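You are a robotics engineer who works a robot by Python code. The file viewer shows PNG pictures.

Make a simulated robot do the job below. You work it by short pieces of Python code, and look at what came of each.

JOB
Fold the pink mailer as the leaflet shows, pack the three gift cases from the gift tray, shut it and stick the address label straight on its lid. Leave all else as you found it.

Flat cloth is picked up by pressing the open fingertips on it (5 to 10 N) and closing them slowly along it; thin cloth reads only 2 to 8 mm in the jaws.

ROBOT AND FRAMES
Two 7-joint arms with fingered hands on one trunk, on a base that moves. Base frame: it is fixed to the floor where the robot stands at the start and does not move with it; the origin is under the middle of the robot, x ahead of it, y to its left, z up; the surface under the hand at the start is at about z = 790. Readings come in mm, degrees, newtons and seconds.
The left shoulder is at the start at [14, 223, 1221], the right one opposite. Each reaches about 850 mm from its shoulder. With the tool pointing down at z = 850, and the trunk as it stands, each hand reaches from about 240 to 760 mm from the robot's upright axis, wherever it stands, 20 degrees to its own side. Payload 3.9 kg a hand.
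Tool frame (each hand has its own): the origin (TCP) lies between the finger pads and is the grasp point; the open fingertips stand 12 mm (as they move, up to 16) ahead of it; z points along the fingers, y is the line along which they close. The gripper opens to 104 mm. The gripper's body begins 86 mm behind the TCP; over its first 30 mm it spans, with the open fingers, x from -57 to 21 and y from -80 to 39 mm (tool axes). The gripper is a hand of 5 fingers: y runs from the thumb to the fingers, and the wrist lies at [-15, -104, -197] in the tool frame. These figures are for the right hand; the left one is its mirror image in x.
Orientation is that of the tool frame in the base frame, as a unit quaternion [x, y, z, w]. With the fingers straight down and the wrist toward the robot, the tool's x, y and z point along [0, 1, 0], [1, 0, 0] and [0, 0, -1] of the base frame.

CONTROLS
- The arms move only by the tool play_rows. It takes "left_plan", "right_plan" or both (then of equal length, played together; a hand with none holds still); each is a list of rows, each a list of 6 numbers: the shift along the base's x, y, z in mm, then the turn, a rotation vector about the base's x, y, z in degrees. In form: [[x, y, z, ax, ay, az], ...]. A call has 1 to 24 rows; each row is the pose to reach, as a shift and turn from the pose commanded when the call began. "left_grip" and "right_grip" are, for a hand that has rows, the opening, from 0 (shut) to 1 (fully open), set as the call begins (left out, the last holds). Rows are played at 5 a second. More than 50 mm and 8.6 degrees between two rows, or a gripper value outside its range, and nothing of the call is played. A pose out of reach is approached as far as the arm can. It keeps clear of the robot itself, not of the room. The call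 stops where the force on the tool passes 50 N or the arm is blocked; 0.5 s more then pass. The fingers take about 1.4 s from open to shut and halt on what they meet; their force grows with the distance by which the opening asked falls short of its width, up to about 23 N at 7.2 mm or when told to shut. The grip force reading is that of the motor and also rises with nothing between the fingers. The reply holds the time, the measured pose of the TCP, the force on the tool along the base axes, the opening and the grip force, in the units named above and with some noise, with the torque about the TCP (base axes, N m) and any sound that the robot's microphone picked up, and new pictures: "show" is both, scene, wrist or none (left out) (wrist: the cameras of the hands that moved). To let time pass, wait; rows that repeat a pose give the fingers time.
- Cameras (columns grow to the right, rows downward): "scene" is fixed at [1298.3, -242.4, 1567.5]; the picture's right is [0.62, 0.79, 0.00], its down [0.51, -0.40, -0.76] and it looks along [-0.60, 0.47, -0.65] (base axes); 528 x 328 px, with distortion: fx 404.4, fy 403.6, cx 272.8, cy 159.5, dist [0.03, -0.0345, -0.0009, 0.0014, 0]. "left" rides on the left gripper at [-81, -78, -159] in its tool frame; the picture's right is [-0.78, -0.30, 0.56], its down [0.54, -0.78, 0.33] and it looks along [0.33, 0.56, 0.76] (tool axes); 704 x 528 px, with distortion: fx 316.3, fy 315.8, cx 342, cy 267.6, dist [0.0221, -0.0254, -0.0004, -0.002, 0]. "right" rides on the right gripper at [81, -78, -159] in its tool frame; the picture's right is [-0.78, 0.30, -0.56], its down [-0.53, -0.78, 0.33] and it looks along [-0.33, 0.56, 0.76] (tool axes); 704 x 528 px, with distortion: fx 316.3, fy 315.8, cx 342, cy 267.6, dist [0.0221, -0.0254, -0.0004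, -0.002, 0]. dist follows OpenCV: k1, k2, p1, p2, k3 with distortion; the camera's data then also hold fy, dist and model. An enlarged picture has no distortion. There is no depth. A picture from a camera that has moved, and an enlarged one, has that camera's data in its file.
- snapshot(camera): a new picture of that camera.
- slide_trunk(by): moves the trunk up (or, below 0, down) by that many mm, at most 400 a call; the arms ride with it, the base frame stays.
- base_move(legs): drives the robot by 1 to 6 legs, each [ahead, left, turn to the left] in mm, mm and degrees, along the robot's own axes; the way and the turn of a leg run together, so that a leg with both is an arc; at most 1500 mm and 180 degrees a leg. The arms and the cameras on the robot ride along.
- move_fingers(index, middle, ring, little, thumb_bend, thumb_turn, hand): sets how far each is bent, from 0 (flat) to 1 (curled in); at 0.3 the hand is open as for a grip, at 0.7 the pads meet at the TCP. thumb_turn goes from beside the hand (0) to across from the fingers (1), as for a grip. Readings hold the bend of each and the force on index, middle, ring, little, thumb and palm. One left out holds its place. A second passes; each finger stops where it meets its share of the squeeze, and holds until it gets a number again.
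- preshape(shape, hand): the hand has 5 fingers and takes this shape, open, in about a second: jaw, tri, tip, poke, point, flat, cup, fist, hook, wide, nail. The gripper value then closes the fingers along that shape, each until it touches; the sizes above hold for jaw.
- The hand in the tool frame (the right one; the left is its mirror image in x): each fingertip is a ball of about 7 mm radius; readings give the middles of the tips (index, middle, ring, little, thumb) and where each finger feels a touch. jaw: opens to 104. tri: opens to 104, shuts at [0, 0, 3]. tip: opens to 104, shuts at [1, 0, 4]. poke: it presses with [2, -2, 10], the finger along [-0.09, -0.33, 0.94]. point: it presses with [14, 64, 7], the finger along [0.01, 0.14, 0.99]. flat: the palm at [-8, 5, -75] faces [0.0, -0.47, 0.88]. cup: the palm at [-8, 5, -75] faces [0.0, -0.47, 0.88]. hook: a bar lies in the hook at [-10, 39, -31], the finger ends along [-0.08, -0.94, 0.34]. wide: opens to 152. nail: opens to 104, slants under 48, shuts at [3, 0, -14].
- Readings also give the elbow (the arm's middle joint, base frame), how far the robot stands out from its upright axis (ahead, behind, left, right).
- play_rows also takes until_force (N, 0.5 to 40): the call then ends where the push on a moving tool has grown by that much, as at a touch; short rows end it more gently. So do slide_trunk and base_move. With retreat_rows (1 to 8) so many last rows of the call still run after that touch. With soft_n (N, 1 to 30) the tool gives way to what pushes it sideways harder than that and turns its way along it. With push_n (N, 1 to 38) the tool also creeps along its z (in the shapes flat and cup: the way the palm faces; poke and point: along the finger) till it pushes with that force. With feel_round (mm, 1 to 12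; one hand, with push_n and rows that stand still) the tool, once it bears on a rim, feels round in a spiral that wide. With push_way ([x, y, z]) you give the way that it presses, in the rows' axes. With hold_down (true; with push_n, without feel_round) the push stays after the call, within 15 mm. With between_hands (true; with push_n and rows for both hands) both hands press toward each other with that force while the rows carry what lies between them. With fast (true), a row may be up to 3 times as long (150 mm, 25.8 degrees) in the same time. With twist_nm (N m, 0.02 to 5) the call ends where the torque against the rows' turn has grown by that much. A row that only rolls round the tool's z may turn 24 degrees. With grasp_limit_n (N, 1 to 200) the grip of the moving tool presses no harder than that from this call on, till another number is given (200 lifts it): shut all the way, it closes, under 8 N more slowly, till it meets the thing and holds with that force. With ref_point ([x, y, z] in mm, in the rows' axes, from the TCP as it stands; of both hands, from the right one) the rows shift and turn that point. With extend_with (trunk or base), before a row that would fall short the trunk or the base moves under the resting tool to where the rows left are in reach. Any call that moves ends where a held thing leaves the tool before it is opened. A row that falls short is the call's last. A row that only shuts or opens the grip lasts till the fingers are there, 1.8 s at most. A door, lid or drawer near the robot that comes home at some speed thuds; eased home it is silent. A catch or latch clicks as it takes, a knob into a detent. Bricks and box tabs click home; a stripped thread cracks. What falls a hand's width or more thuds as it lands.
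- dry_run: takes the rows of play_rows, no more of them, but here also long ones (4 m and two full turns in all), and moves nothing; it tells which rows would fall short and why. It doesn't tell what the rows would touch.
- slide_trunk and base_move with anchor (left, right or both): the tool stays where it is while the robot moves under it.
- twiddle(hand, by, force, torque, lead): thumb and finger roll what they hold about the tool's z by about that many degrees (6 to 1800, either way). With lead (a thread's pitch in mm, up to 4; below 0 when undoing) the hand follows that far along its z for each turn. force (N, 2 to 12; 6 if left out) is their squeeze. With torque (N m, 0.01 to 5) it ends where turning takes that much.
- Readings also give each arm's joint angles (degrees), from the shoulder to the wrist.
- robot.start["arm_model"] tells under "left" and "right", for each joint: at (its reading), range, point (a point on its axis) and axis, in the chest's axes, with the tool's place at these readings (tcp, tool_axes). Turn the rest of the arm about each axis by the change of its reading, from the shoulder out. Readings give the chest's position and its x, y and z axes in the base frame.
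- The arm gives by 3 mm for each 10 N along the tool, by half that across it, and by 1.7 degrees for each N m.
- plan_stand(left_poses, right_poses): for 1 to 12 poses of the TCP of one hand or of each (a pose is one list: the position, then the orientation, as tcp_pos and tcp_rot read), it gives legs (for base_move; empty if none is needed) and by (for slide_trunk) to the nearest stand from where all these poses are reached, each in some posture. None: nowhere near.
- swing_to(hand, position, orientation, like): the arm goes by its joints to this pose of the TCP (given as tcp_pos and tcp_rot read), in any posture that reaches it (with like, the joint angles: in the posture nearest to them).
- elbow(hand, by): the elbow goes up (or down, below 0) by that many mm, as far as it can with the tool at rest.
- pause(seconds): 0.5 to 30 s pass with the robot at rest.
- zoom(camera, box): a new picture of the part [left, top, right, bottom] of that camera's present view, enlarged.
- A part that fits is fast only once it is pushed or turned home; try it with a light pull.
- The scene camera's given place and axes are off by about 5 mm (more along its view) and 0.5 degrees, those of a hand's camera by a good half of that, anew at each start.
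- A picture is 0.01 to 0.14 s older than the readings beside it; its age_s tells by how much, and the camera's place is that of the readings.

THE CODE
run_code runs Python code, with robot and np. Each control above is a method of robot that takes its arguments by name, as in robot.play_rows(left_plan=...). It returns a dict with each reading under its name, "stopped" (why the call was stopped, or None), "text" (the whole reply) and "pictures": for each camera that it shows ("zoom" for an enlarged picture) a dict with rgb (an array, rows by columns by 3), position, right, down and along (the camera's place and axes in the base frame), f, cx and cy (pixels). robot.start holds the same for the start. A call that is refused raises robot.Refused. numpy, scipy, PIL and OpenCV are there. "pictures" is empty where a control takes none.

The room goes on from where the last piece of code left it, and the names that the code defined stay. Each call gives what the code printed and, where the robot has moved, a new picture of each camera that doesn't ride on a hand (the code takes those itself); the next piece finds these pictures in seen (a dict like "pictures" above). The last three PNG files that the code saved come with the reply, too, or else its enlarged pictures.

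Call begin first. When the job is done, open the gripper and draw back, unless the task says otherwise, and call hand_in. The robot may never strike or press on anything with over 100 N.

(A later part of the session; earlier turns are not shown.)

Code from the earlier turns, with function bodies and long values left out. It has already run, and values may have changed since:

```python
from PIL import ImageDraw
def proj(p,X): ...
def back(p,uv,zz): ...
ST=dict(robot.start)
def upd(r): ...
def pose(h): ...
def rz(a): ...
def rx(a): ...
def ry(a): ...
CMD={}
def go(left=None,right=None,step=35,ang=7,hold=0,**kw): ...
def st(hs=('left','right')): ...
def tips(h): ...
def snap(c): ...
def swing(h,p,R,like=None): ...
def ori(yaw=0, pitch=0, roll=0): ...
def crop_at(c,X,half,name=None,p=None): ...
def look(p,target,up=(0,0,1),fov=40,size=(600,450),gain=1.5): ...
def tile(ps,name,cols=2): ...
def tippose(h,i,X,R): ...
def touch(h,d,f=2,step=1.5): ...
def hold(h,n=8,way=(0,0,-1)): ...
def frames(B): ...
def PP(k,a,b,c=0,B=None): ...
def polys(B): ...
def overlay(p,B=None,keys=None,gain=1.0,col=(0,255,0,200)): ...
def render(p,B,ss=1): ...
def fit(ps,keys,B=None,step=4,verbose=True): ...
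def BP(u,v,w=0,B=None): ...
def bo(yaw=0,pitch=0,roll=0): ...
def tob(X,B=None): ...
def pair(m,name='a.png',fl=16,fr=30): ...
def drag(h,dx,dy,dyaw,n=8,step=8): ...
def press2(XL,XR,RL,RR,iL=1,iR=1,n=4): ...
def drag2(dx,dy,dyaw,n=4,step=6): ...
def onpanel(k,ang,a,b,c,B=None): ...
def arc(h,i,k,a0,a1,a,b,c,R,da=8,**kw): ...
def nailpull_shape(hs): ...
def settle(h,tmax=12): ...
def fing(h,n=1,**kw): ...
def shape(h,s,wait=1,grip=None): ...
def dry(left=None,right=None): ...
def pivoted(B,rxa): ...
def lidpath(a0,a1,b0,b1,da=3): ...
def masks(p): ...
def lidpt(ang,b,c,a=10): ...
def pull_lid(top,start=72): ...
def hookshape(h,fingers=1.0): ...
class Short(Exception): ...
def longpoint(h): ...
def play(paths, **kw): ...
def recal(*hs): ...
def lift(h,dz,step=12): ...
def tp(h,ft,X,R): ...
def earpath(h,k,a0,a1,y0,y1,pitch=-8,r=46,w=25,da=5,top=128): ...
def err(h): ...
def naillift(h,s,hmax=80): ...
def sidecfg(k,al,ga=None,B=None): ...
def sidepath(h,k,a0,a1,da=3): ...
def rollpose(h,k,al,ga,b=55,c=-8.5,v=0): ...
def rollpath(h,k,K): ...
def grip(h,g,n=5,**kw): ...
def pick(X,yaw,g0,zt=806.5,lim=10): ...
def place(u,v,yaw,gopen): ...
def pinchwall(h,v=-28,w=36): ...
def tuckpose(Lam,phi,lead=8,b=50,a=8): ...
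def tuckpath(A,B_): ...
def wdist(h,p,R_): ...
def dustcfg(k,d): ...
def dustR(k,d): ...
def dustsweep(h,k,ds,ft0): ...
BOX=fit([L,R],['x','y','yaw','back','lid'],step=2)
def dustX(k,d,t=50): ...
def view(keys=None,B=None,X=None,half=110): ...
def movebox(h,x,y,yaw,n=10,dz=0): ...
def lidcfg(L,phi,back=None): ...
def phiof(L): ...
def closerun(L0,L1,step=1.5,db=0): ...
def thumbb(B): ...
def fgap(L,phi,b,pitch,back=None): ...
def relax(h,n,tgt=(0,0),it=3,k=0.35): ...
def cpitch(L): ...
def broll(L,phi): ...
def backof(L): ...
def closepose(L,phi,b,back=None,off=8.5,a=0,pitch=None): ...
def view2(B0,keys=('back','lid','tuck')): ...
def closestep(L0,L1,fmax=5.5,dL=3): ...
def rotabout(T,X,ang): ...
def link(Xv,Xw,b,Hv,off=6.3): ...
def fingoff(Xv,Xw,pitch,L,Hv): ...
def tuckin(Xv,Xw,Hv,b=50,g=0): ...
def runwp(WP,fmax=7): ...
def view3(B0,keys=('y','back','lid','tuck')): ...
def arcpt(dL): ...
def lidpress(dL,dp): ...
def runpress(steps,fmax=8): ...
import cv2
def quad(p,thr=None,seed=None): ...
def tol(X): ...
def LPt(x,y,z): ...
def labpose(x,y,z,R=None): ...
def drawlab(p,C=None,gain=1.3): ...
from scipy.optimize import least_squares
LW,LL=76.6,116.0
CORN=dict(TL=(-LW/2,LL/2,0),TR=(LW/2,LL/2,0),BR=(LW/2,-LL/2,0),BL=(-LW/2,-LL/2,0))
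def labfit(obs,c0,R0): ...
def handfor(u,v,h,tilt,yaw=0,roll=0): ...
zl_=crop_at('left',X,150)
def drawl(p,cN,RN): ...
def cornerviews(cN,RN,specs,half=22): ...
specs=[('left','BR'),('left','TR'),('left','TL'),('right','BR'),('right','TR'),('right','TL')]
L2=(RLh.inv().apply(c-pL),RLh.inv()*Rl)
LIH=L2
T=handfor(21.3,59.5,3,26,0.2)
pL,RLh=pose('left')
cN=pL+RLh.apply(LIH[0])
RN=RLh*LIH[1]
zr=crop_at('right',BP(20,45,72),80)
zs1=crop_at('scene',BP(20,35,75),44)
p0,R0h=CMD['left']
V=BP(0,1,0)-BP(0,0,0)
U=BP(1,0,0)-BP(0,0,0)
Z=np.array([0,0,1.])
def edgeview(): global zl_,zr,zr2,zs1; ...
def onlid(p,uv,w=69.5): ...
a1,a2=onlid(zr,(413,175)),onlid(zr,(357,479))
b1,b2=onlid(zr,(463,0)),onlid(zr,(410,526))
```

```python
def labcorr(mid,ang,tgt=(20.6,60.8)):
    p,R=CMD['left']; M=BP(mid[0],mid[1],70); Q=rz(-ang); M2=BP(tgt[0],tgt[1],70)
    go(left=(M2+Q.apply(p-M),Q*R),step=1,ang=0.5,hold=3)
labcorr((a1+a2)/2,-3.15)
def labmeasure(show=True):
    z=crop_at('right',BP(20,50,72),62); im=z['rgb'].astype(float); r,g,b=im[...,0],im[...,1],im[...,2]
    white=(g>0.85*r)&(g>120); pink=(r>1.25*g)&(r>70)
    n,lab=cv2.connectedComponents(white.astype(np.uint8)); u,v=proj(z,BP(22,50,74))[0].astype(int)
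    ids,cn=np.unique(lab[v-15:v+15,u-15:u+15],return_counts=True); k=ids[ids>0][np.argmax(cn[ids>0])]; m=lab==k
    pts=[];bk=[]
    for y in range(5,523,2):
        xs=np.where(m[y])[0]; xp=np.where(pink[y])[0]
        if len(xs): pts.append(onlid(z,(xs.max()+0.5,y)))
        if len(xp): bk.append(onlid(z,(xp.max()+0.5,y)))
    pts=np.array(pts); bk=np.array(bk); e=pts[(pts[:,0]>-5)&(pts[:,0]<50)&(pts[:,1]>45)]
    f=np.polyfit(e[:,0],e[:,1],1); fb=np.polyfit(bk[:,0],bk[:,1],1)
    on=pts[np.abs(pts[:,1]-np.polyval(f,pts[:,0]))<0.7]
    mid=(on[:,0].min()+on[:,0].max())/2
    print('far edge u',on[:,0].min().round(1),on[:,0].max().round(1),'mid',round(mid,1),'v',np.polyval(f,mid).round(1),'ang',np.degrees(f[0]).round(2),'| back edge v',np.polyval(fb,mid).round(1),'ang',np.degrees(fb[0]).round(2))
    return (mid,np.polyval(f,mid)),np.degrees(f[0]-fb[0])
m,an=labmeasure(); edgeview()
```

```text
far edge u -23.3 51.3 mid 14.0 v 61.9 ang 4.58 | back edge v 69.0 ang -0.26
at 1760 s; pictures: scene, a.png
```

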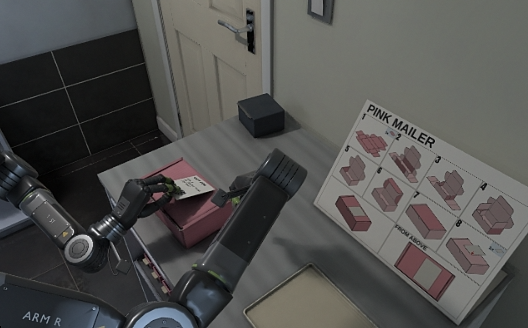

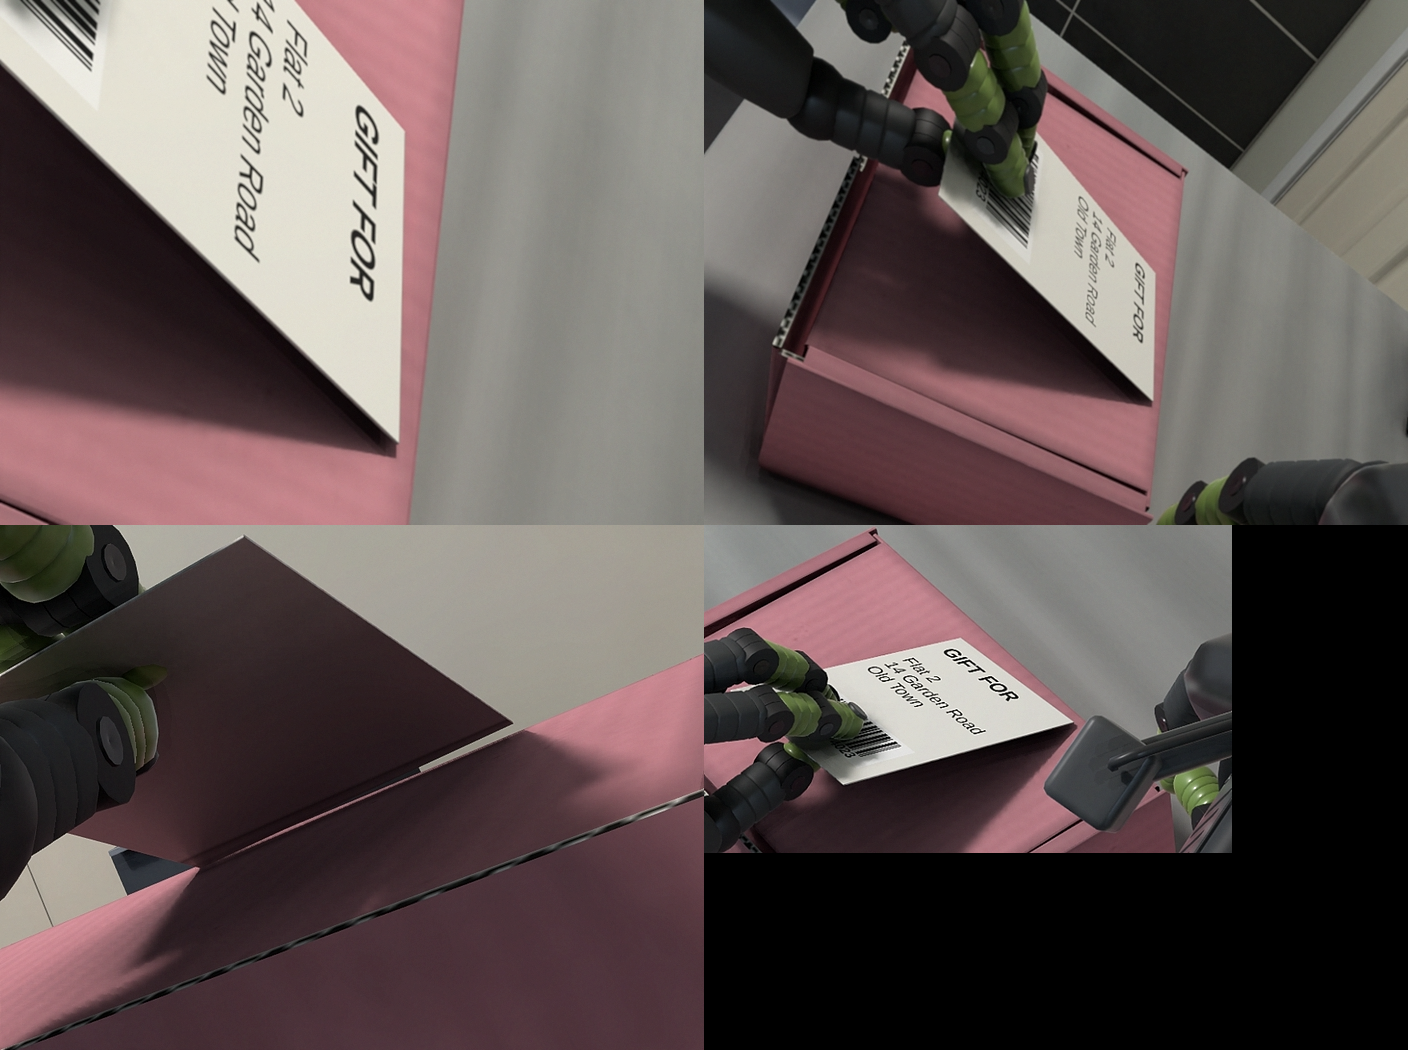

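```python
def poseerr(h):
    p,R=pose(h); return np.round(rz(-BOX['yaw']).apply(p-CMD[h][0]),1),np.round(rz(-BOX['yaw']).apply((R*CMD[h][1].inv()).as_rotvec(degrees=True)),2)
print(poseerr('left'),ST['left_fingertips'])
p,R=CMD['left']; go(left=(p-Z*4-V*1.6,R),step=1,hold=3)
m,an=labmeasure(); print(poseerr('left'),ST['left_fingertips'][:2],ST['left_fingertips'][4])
edgeview()
```

```text
(array([-0.3, -0.5,  1. ]), array([0.2, 0.2, 0.3])) [[-9.4, 3.7, 4.4], [9.4, 4.9, 4.1], [24.3, -3.9, -65.7], [36.7, -5.2, -71.3], [0.3, -6.3, 1.8]]
far edge u -24.3 50.9 mid 13.3 v 61.6 ang 5.1 | back edge v 69.0 ang -0.25
(array([-1. ,  1.3,  1.6]), array([0.2, 0.2, 0.3])) [[-9.4, 3.7, 4.4], [9.4, 4.9, 4.1]] [0.3, -6.3, 1.8]
at 1762 s; pictures: scene, a.png
```

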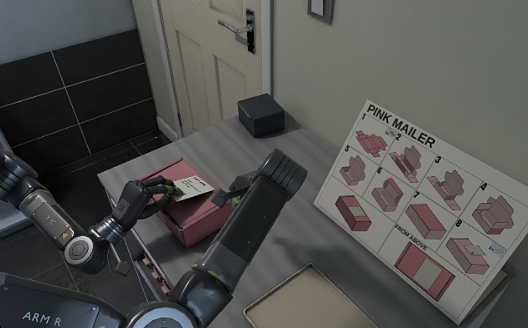

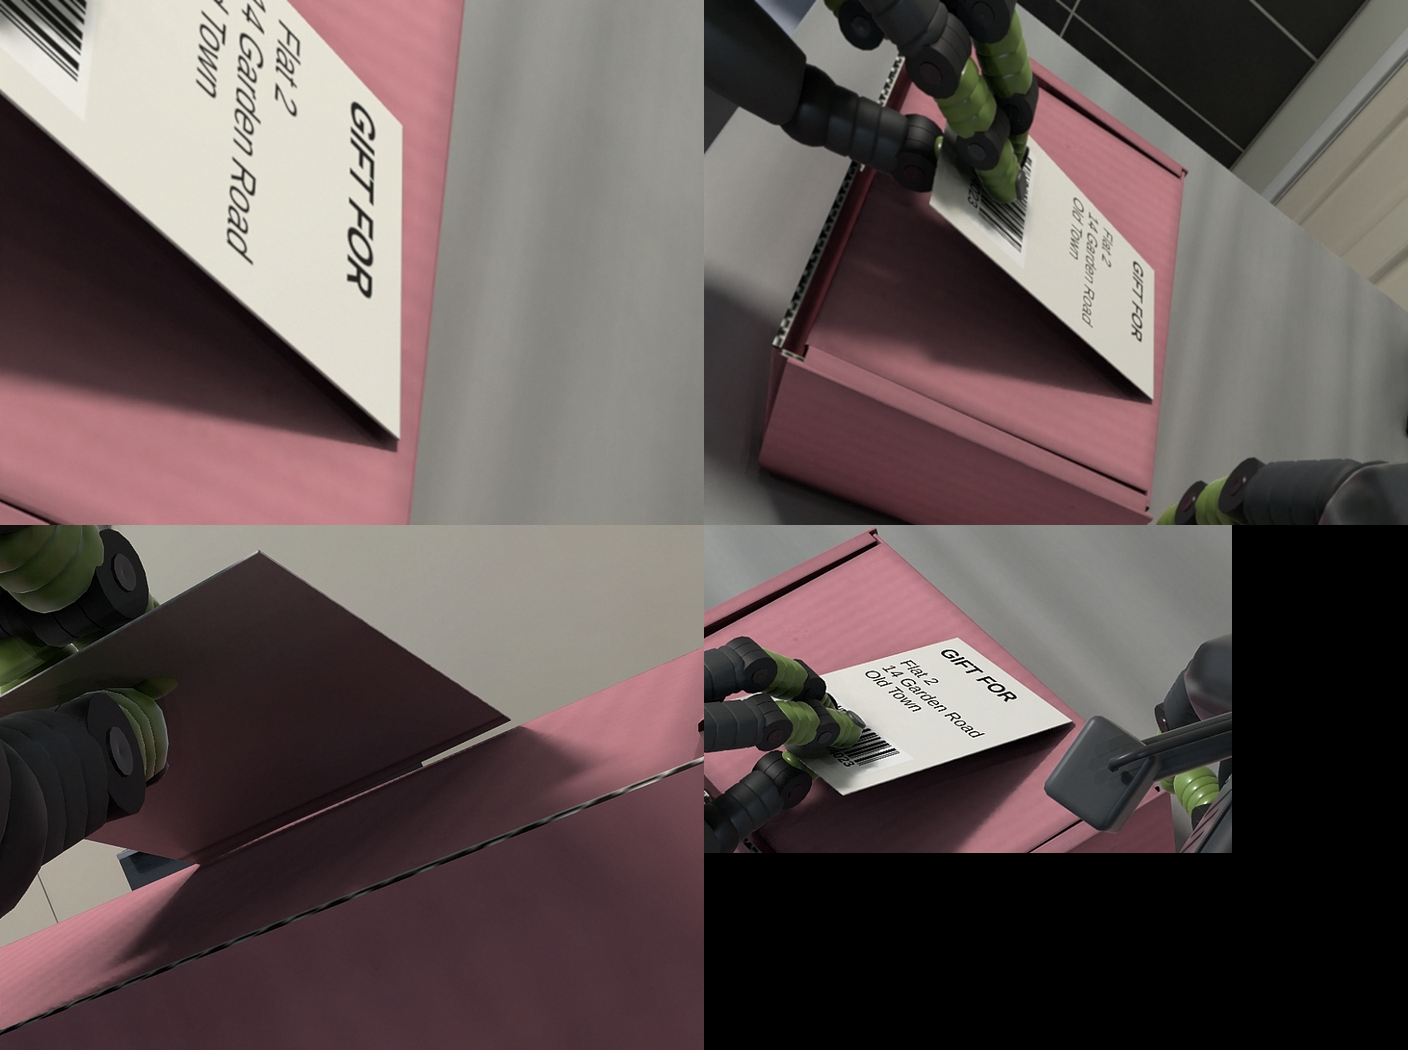

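```python
RN=rz(BOX['yaw']+4.2)*rx(-21)*ry(-1.5); cN=BP(15,60.5,70)-RN.apply([0,LL/2,0])
Q=cornerviews(cN,RN,specs,half=55)
```

```text
at 1762 s; pictures: a.png
```

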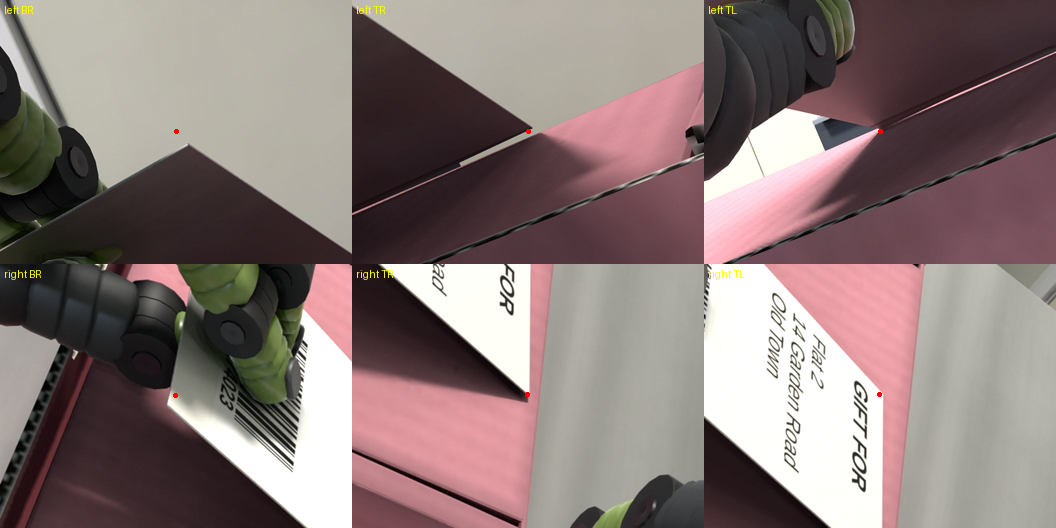

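```python
uvs=[(378,288),(360,255),(352,260),(334,280),(354,262),(358,262)]
c,Rl=labfit([(q,k,uv) for q,(cam,k),uv in zip(Q,specs,uvs)],cN,RN)
e=(rz(-BOX['yaw'])*Rl).as_euler('ZXY',degrees=True)
M=c+Rl.apply([0,LL/2,0]); Rt=rz(BOX['yaw']+e[0]*0.25)*rx(e[1])*ry(e[2]*0.1); Qc=Rt*Rl.inv()
M2=BP(19.5,61,tob(M).ravel()[2]-1.0)
p,R=CMD['left']; go(left=(M2+Qc.apply(p-M),Qc*R),step=1,ang=0.4,hold=3)
m,an=labmeasure(); print(poseerr('left'),ST['left_fingertips'][:2],ST['left_fingertips'][4])
edgeview()
```

```text
res [0.3 0.6 0.6 0.3 0.3 0.5]
TL [-22.6  57.6  69.7]
TR [53.7 64.1 71.4]
BR [ 62.1 -45.2 109.6]
BL [-14.2 -51.6 107.9]
ypr in box [  4.4 -19.2  -1.3]
far edge u -19.5 57.9 mid 19.2 v 61.7 ang -0.58 | back edge v 69.0 ang -0.25
(array([0.4, 0.6, 1.3]), array([ 0.4, -0.1,  0.4])) [[-9.4, 3.7, 4.4], [9.4, 4.9, 4.1]] [0.3, -6.3, 1.8]
at 1764 s; pictures: scene, a.png
```

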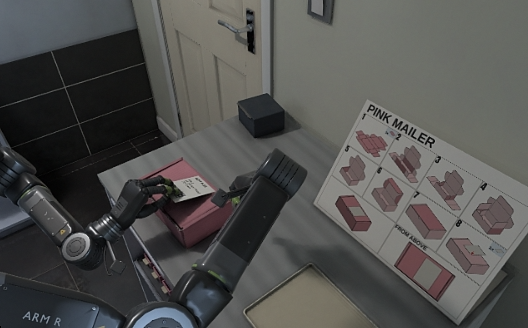

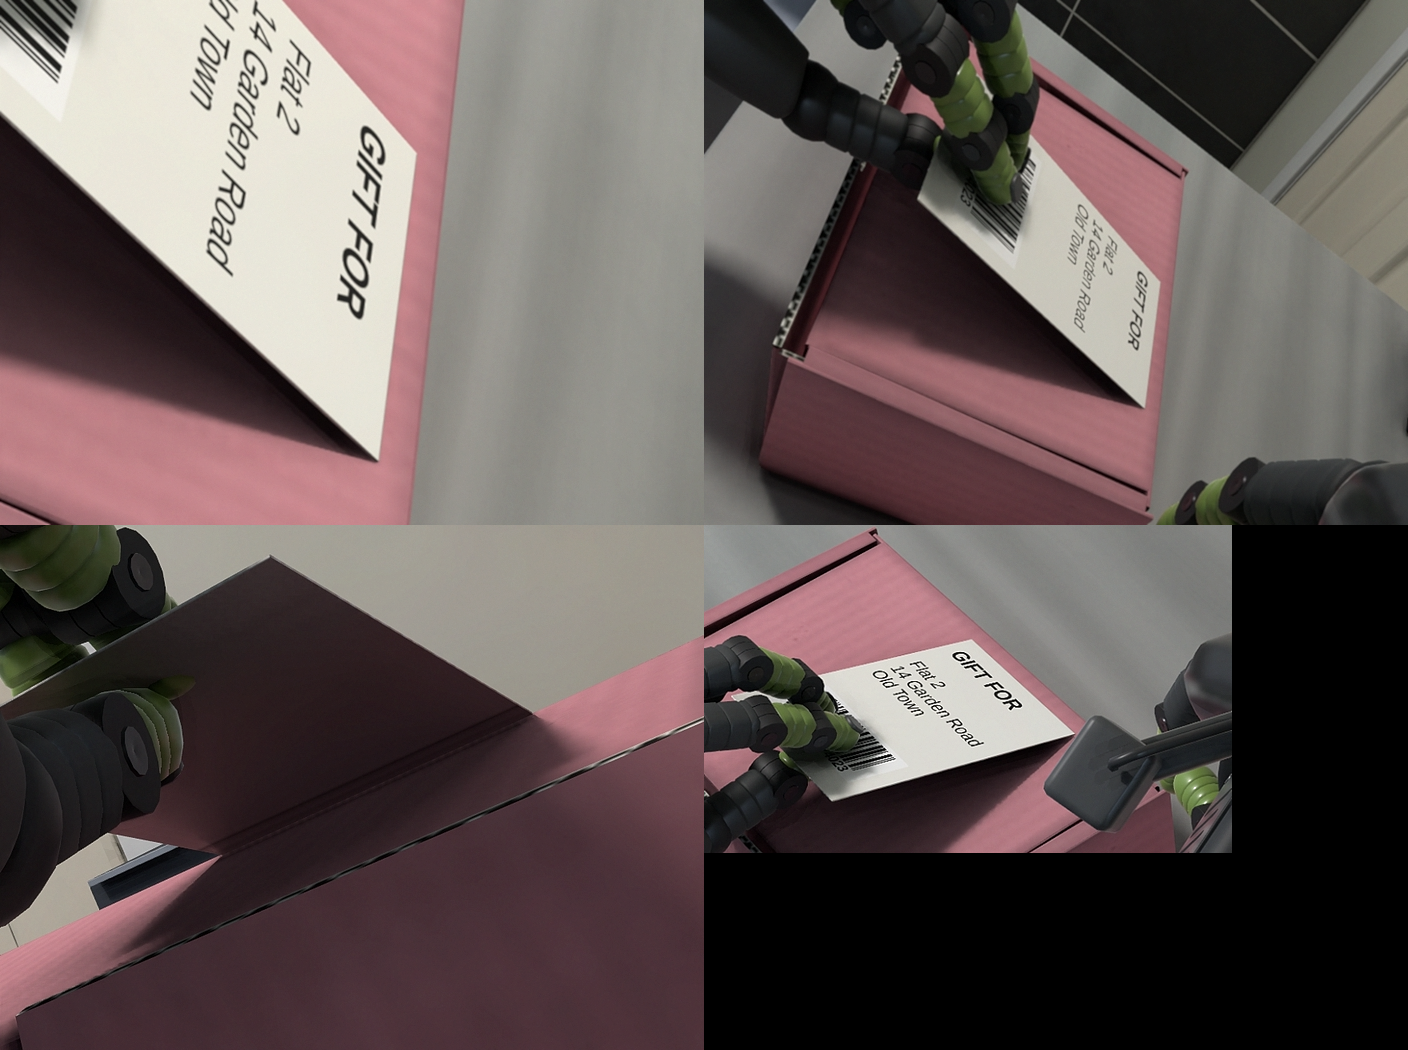

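```python
RR=bo(78,-4); fr=np.array(ST['right_fingertips'][0])
go(right=tp('right',fr,BP(70,51,105),RR),step=10,hold=1)
go(right=tp('right',fr,BP(20,51,90),RR),step=6,hold=2); print(tob(tips('right'))[0],poseerr('left'),poseerr('right'))
zr=crop_at('right',BP(20,30,72),130); zs1=crop_at('scene',BP(20,35,75),44); zl_=crop_at('left',BP(20,55,72),90); zr2=snap('right')
def drawt(p,g=1.4):
    I=overlay(p,keys=['none'],gain=g); D=ImageDraw.Draw(I)
    uv=proj(p,np.array([BP(-19.3,61.9,69.5),BP(57.7,61.4,69.5)])); 
    for u,v in uv: D.ellipse([u-2,v-2,u+2,v+2],fill='blue')
    return I
tile([drawt(x) for x in (zr,zr2,zl_,zs1)],'a.png')
```

```text
[20.7 50.  91.1] (array([-2.1,  1.4,  0.7]), array([ 0.5, -0.1,  0.5])) (array([ 0.6, -1.1,  1.4]), array([ 0.1, -0.2, -0.1]))
at 1769 s; pictures: scene, a.png
```

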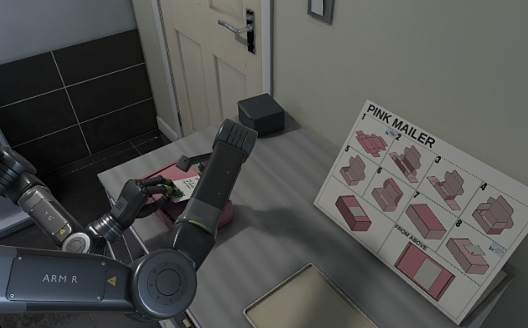

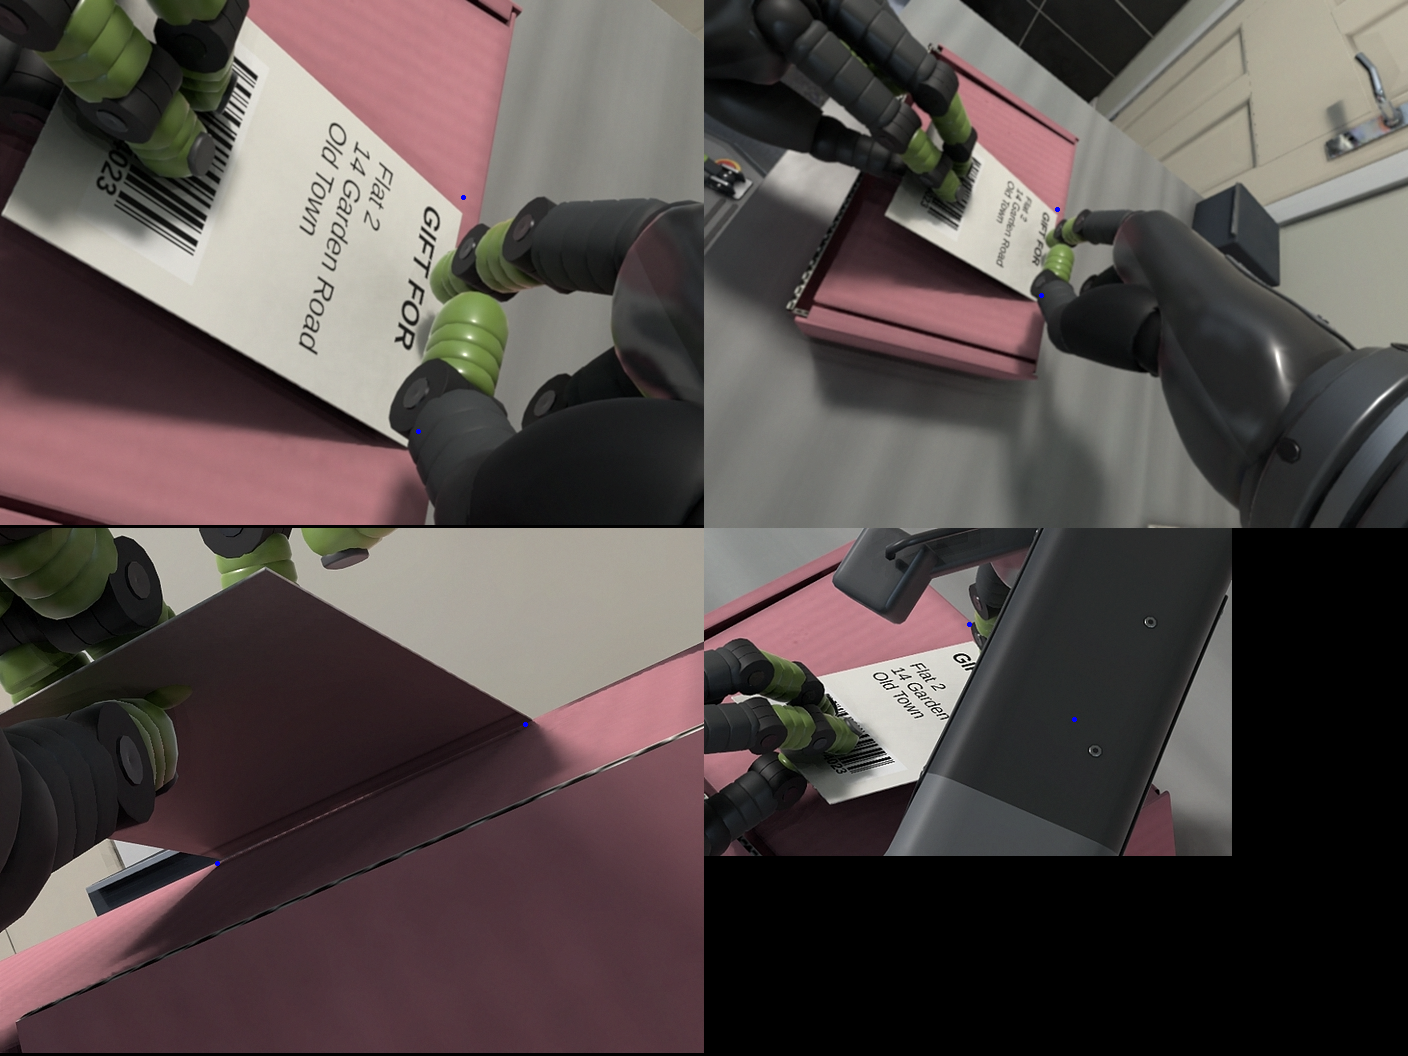

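```python
def ang(a,b): d=np.array(b)-np.array(a); return round(float(np.degrees(np.arctan2(d[1],d[0]))),2)
a1,a2=onlid(zr,(461.5,212.5)),onlid(zr,(407,447.5)); print(a1,a2,ang(a1,a2),np.linalg.norm(a2-a1))
k1,k2=onlid(zr2,(1076-704,142)),onlid(zr2,(1036-704,364)); print('back',k1,k2,ang(k1,k2))
k1,k2=onlid(zr2,(815-704,303)),onlid(zr2,(1035-704,362)); print('side',k1,k2,ang(k1,k2))
Q=[crop_at('right',BP(-17,61,70),30),crop_at('right',BP(59,60,70),30),crop_at('right',BP(58,-48,105),30),crop_at('right',BP(-90,66,70),30),crop_at('right',BP(98,66,70),30),crop_at('right',BP(98,-62,70),30)]
ims=[]
for q in Q:
    I=overlay(q,keys=['none'],gain=1.5).resize((352,264)); ims.append(I)
tile(ims,'a.png',cols=3)
```

```text
[-14.   62.2] [63.2 58.9] -2.46 77.33960383873928
back [-100.1   68. ] [104.7  67.1] -0.27
side [103.4 -62.2] [103.6  66. ] 89.91
at 1769 s; pictures: a.png
```

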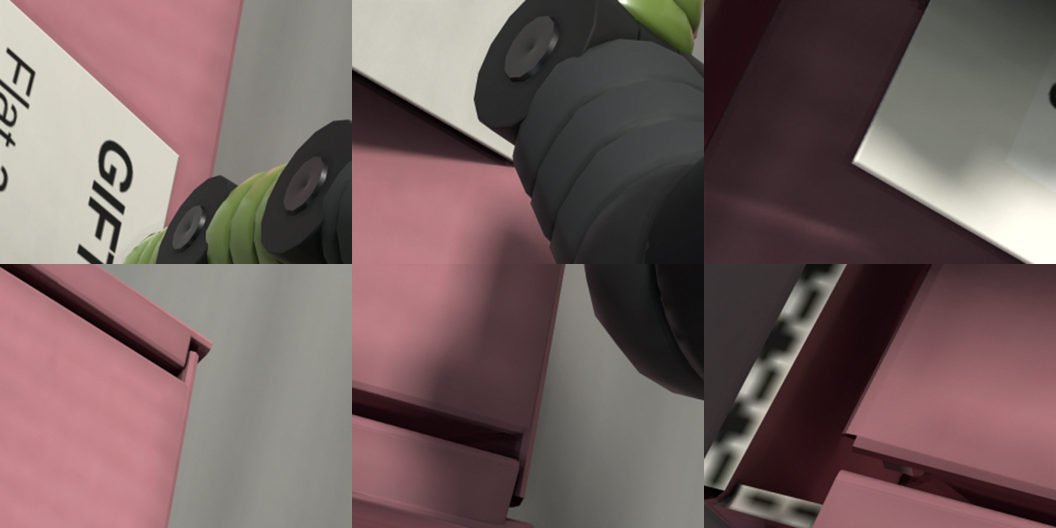

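```python
RN=rz(BOX['yaw']-1)*rx(-19); cN=BP(21,60.5,70)-RN.apply([0,LL/2,0])
sp2=[('left','BR'),('left','TR'),('left','TL'),('right','BR'),('right','TL')]
Q=cornerviews(cN,RN,sp2,half=55)
```

```text
at 1769 s; pictures: a.png
```

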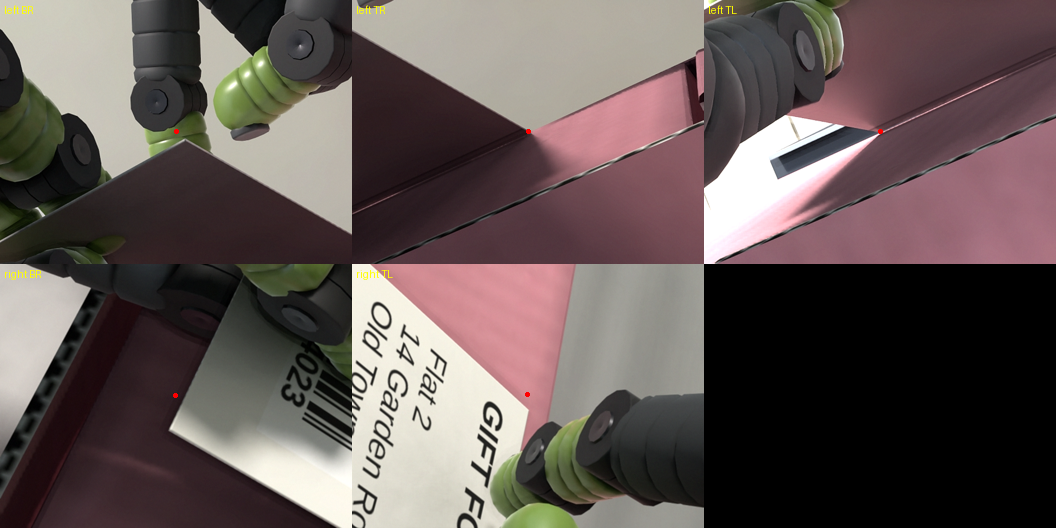

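```python
uvs=[(372,278),(354,262),(350,264),(338,332),(352,288)]
obs=[(q,k,uv) for q,(cam,k),uv in zip(Q,sp2,uvs)]
c,Rl=labfit(obs,cN,RN)
def fit4(obs,w=69.8):
    def res(v):
        R=rz(BOX['yaw']+v[2])*rx(-v[3]); c=BP(v[0],v[1],w)-R.apply([0,LL/2,0]); out=[]
        for p,k,uv in obs: out+=list(proj(p,c+R.apply(CORN[k]))[0]-uv)
        return out
    s=least_squares(res,[21,60,0,19]); return np.round(s.x,2),np.round(s.fun,1)
print('right',fit4(obs[3:])); print('left',fit4(obs[:3]))
```

```text
res [1.8 0.9 1.5 1.9 2.2]
TL [-16.5  61.6  69.4]
TR [60.1 61.4 69.9]
BR [ 59.6 -49.1 104.9]
BL [-17.  -48.9 104.4]
ypr in box [ -0.3 -17.6  -0.4]
right (array([24.6, 61.8, -0.4, 18. ]), array([0., 0., 0., 0.]))
left (array([21.2, 59.7, -0.5, 18. ]), array([ 0.1, -0. ,  0.1,  1.5,  1.3,  1.5]))
at 1769 s; pictures: none, as the robot has not moved
```

```python
go(right=tp('right',fr,BP(23,51.5,85),RR),step=2,hold=2)
r=touch('right',[0,0,-10],f=1.5,step=0.8); print(r['stopped'],tob(tips('right'))[0],ST['right_finger forces'],ST['right_contact_force'])
r=play({'right':[CMD['right']]*6},push_n=3,push_way=[0,0,-1],hold_down=True); print(tob(tips('right'))[0],ST['right_finger forces'],ST['right_contact_force'],ST['left_finger forces'])
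Q=cornerviews(cN,RN,sp2,half=55)
```

```text
stopped in row 13 (right hand): the force on the tool changed by as much as was asked; the commanded pose now lies on the row's line, as far along as the tool got [25.1 51.6 80.8] [1.0, 0.0, 0.0, 0.0, 0.0, 0.1] [0.1, -0.5, 1.4]
[25.6 53.4 81.7] [3.2, 0.0, 0.1, 0.1, 0.1, 0.0] [0.4, 0.7, 2.7] [2.7, 3.3, 0.1, 0.0, 6.2, 0.0]
at 1775 s; pictures: scene, a.png
```

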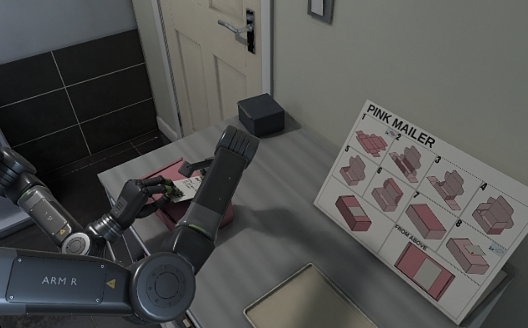

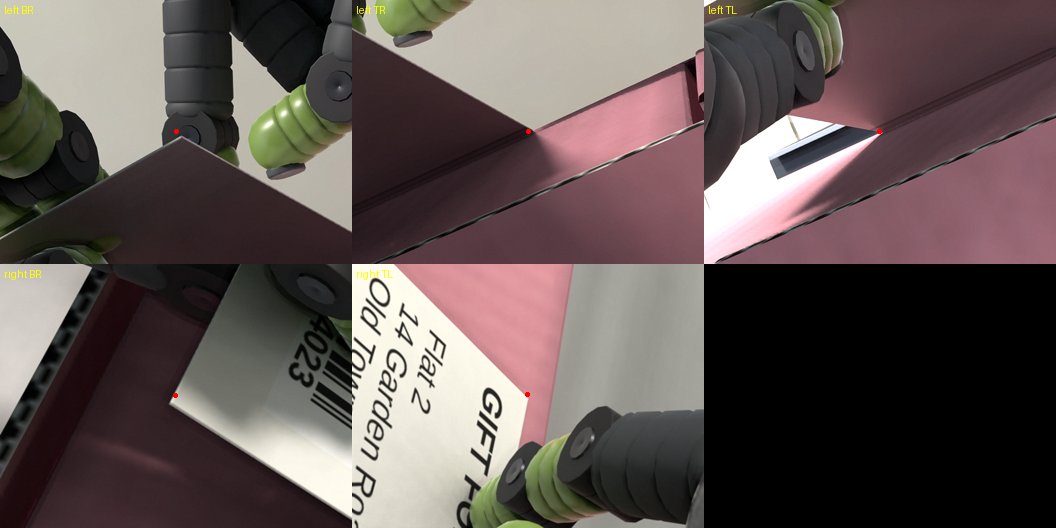

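```python
print(ST['left_bend'])
upd(robot.move_fingers(hand='left',index=0.55,middle=0.55)); settle('left')
print(ST['left_fingertips'],ST['left_finger forces'],ST['right_finger forces'],tob(tips('left'))[[0,1,4]].ravel())
Q=cornerviews(cN,RN,sp2,half=55)
```

```text
[0.71, 0.71, 1.0, 1.0, 0.71, 1.0]
[[-10.7, 23.0, 5.3], [5.7, 23.9, 4.4], [24.3, -3.9, -65.7], [35.5, -5.0, -71.3], [0.5, -6.6, 3.5]] [0.0, 0.0, 0.1, 0.1, 0.3, 0.0] [2.6, 0.0, 0.0, 0.0, 0.0, 0.1] [ 28.8 -19.7 122.2  12.4 -20.7 122.5  19.4 -30.7  94. ]
at 1780 s; pictures: scene, a.png
```

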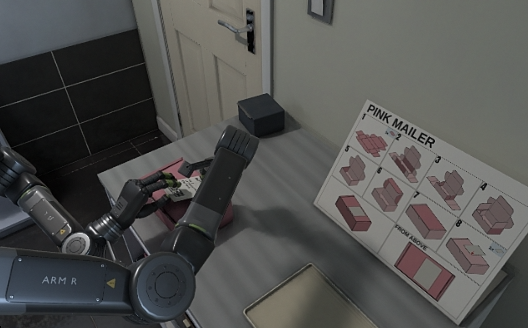

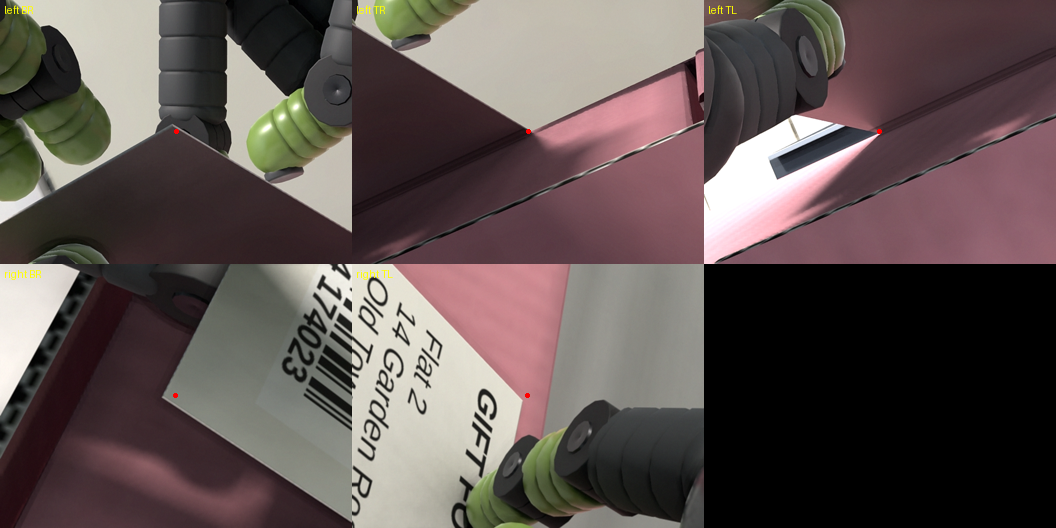

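```python
p,R=CMD['left']
go(left=(p-V*18-Z*2,R),step=2,hold=1); print(ST['left_finger forces'],ST['right_finger forces'])
go(left=(p-V*30-Z*7,R),step=1.2,hold=1); print(ST['left_finger forces'],ST['right_finger forces'])
go(left=(p-V*46-Z*10,R),step=1.2,hold=2); print(ST['left_finger forces'],ST['right_finger forces'],tob(tips('right'))[0],tob(tips('left'))[4])
zr=crop_at('right',BP(20,5,70),150); zs1=crop_at('scene',BP(20,0,75),50); zl_=crop_at('left',BP(20,0,72),120)
tile([overlay(x,keys=['none'],gain=1.4) for x in (zr,zl_,zs1)],'a.png')
```

```text
[0.0, 0.0, 0.1, 0.0, 0.3, 0.0] [2.9, 0.0, 0.0, 0.0, 0.0, 0.0]
[0.1, 0.0, 0.1, 0.0, 0.5, 0.0] [3.1, 0.0, 0.0, 0.0, 0.0, 0.0]
[0.1, 0.1, 0.1, 0.0, 0.1, 0.1] [3.0, 0.0, 0.1, 0.1, 0.1, 0.0] [22.9 49.9 77. ] [ 21.1 -79.4  87.5]
at 1789 s; pictures: scene, a.png
```

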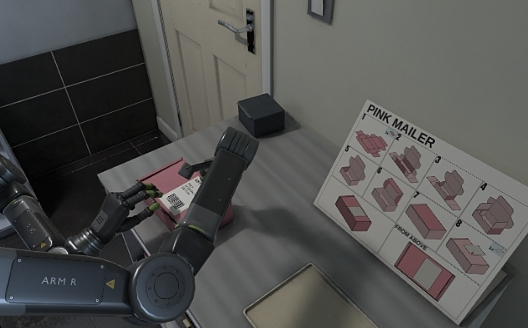

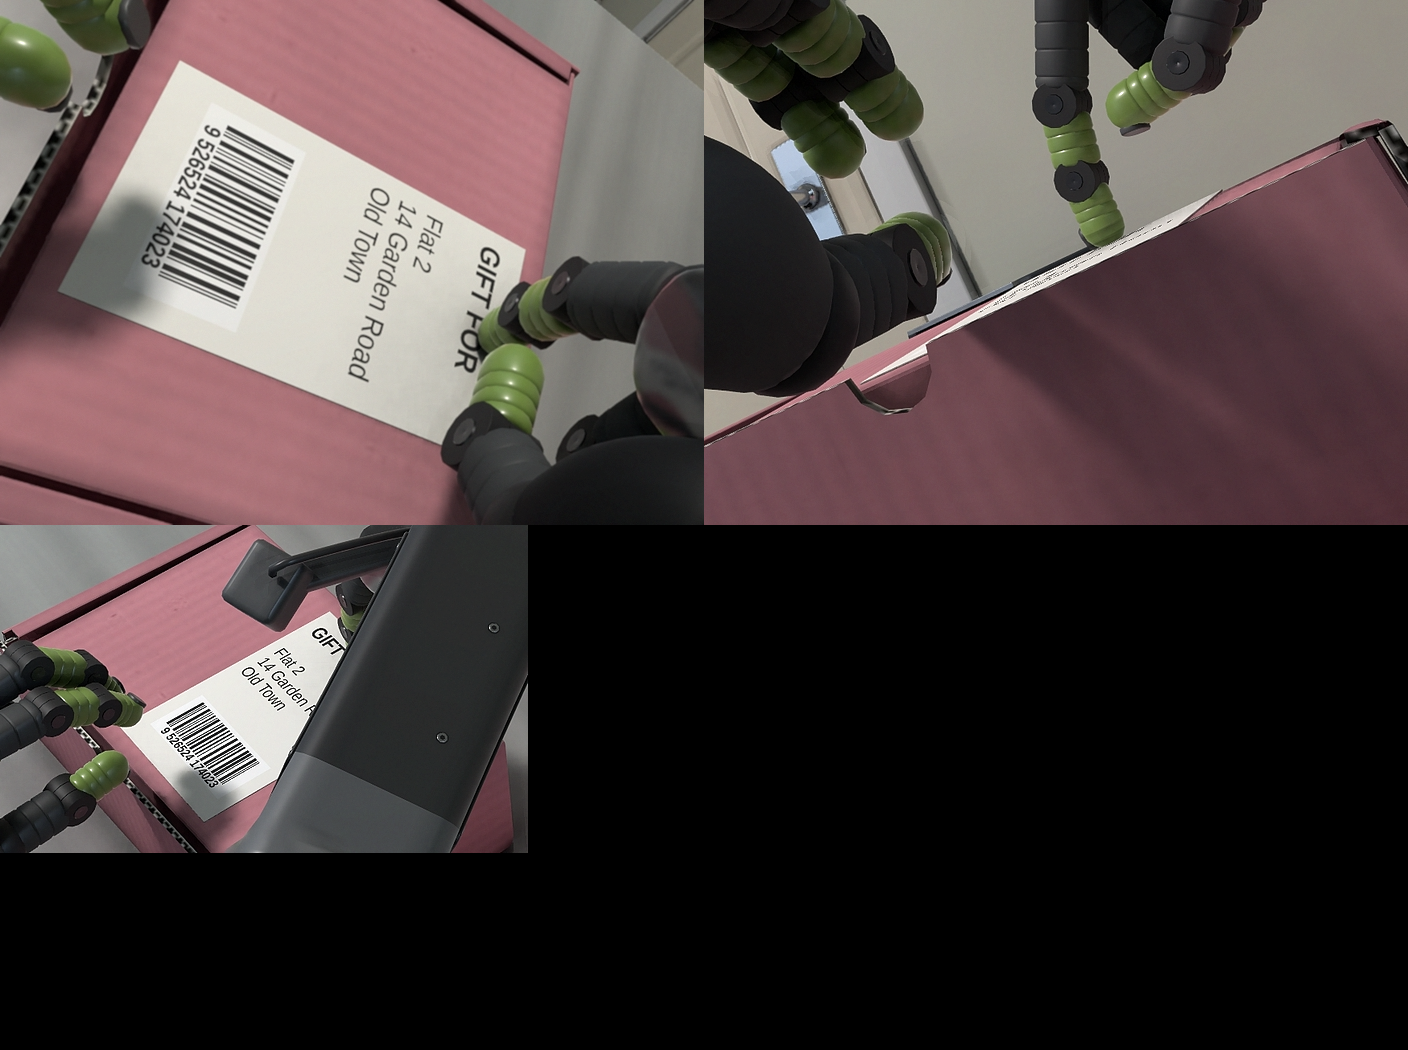

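```python
BLp,BRp,TLp=onlid(zr,(180,61)),onlid(zr,(59,294.5)),onlid(zr,(525,251)); print(BLp,BRp,TLp,ang(BLp,BRp),ang(BLp,TLp))
p,R=CMD['left']; go(left=(p-V*20+Z*40-U*20,R),step=10)
go(left=(BP(-170,-110,150),bo(-15,45)),step=25,hold=1)
if abs(ang(BLp,TLp)-90)<2.5:
    r=play({'right':[CMD['right']]*8},push_n=10,push_way=[0,0,-1]); print(tob(tips('right'))[0],ST['right_finger forces'][0],ST['right_contact_force'])
    r=play({'right':[CMD['right']]*4},push_n=1,push_way=[0,0,-1])
    lift('right',12,step=3)
    def presspt(u,v,n=10,h='right',f=None,R=None,wtop=77):
        f=fr if f is None else f; R=RR if R is None else R
        go(**{h:tp(h,f,BP(u,v,wtop+10),R)},step=12,hold=1)
        go(**{h:tp(h,f,BP(u,v,wtop+3),R)},step=4,hold=1)
        r=play({h:[CMD[h]]*9},push_n=n,push_way=[0,0,-1]); print((u,v),tob(tips(h))[0],ST[h+'_finger forces'][0],ST[h+'_contact_force'])
        p,R_=CMD[h]; play({h:[(p+Z*k,R_) for k in (2,4,7,11,14)]})
    presspt(22,2)
zr=snap('right'); zs1=crop_at('scene',BP(20,0,75),60); zl_=crop_at('left',BP(0,0,72),130)
tile([overlay(x,keys=['none'],gain=1.4) for x in (zr,zl_,zs1)],'a.png')
```

```text
[-14.2 -54.2] [ 61.4 -55.7] [-14.7  60.8] -1.18 90.25
[21.8 49.2 77.7] 9.5 [2.9, -0.8, 8.5]
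(22, 2) [22.7  3.3 74.7] 9.7 [2.9, -1.4, 10.1]
at 1805 s; pictures: scene, a.png
```

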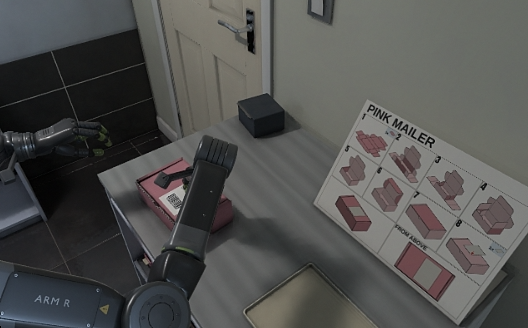

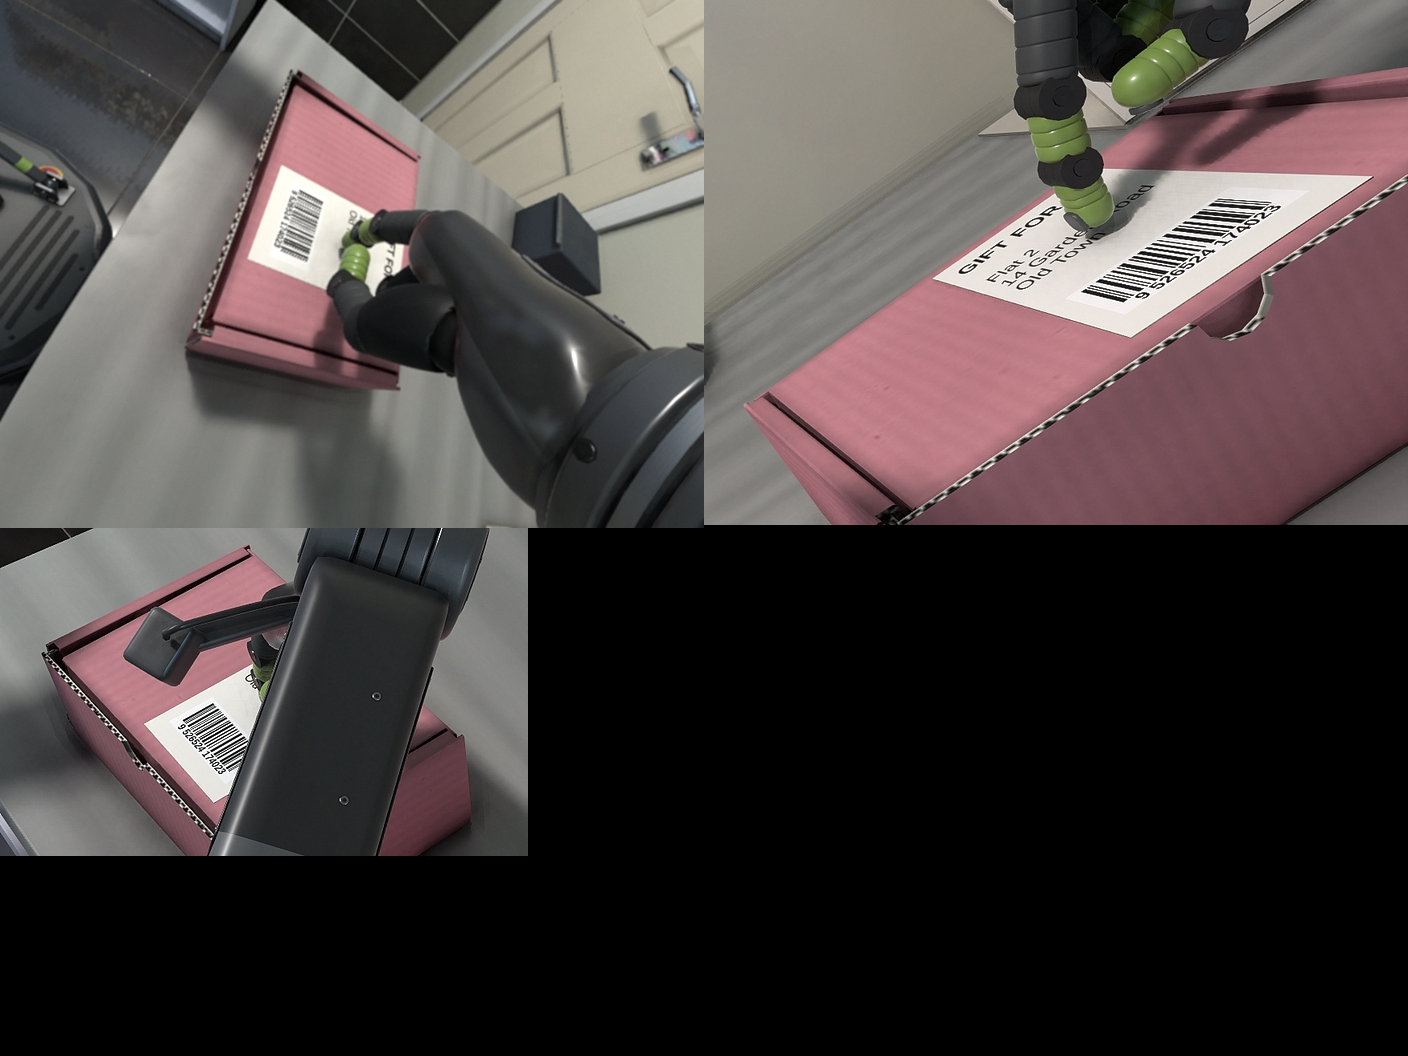

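```python
RR=bo(78,-7)
for u,v in [(10,25),(-4,48),(47,48),(35,25),(47,2),(-4,2),(10,-21),(35,-21),(47,-43),(22,-43),(-4,-43)]:
    presspt(u,v,10,wtop=76)
go(right=tp('right',fr,BP(110,-10,150),bo(70,0)),step=20,hold=2); recal('right')
zr=crop_at('right',BP(0,0,70),190); zs1=crop_at('scene',BP(0,0,60),60); zl_=crop_at('left',BP(0,0,72),160)
tile([overlay(x,keys=['none'],gain=1.4) for x in (zr,zl_,zs1)],'a.png')
```

```text
(10, 25) [ 9.9 24.1 74. ] 9.9 [2.8, 0.1, 10.3]
(-4, 48) [-2.7 47.3 76.3] 10.8 [3.9, -1.8, 10.8]
(47, 48) [45.8 45.2 73.9] 10.2 [2.9, -1.3, 9.8]
(35, 25) [35.  26.7 75.4] 10.6 [4.3, -0.9, 10.5]
(47, 2) [44.7  2.1 76.1] 10.9 [3.1, -1.3, 11.3]
(-4, 2) [-4.9  3.2 74.4] 10.1 [3.7, -2.0, 9.1]
(10, -21) [ 10.7 -21.1  74.7] 9.8 [4.1, -0.6, 9.9]
(35, -21) [ 34.2 -20.8  73.8] 10.1 [4.0, -1.5, 9.5]
(47, -43) [ 46.2 -42.8  72.7] 9.0 [2.1, -0.4, 9.5]
(22, -43) [ 19.3 -43.6  72.1] 9.9 [1.6, 0.5, 10.6]
(-4, -43) [ -3.9 -43.3  72.1] 9.4 [2.4, 0.3, 9.4]
at 1869 s; pictures: scene, a.png
```

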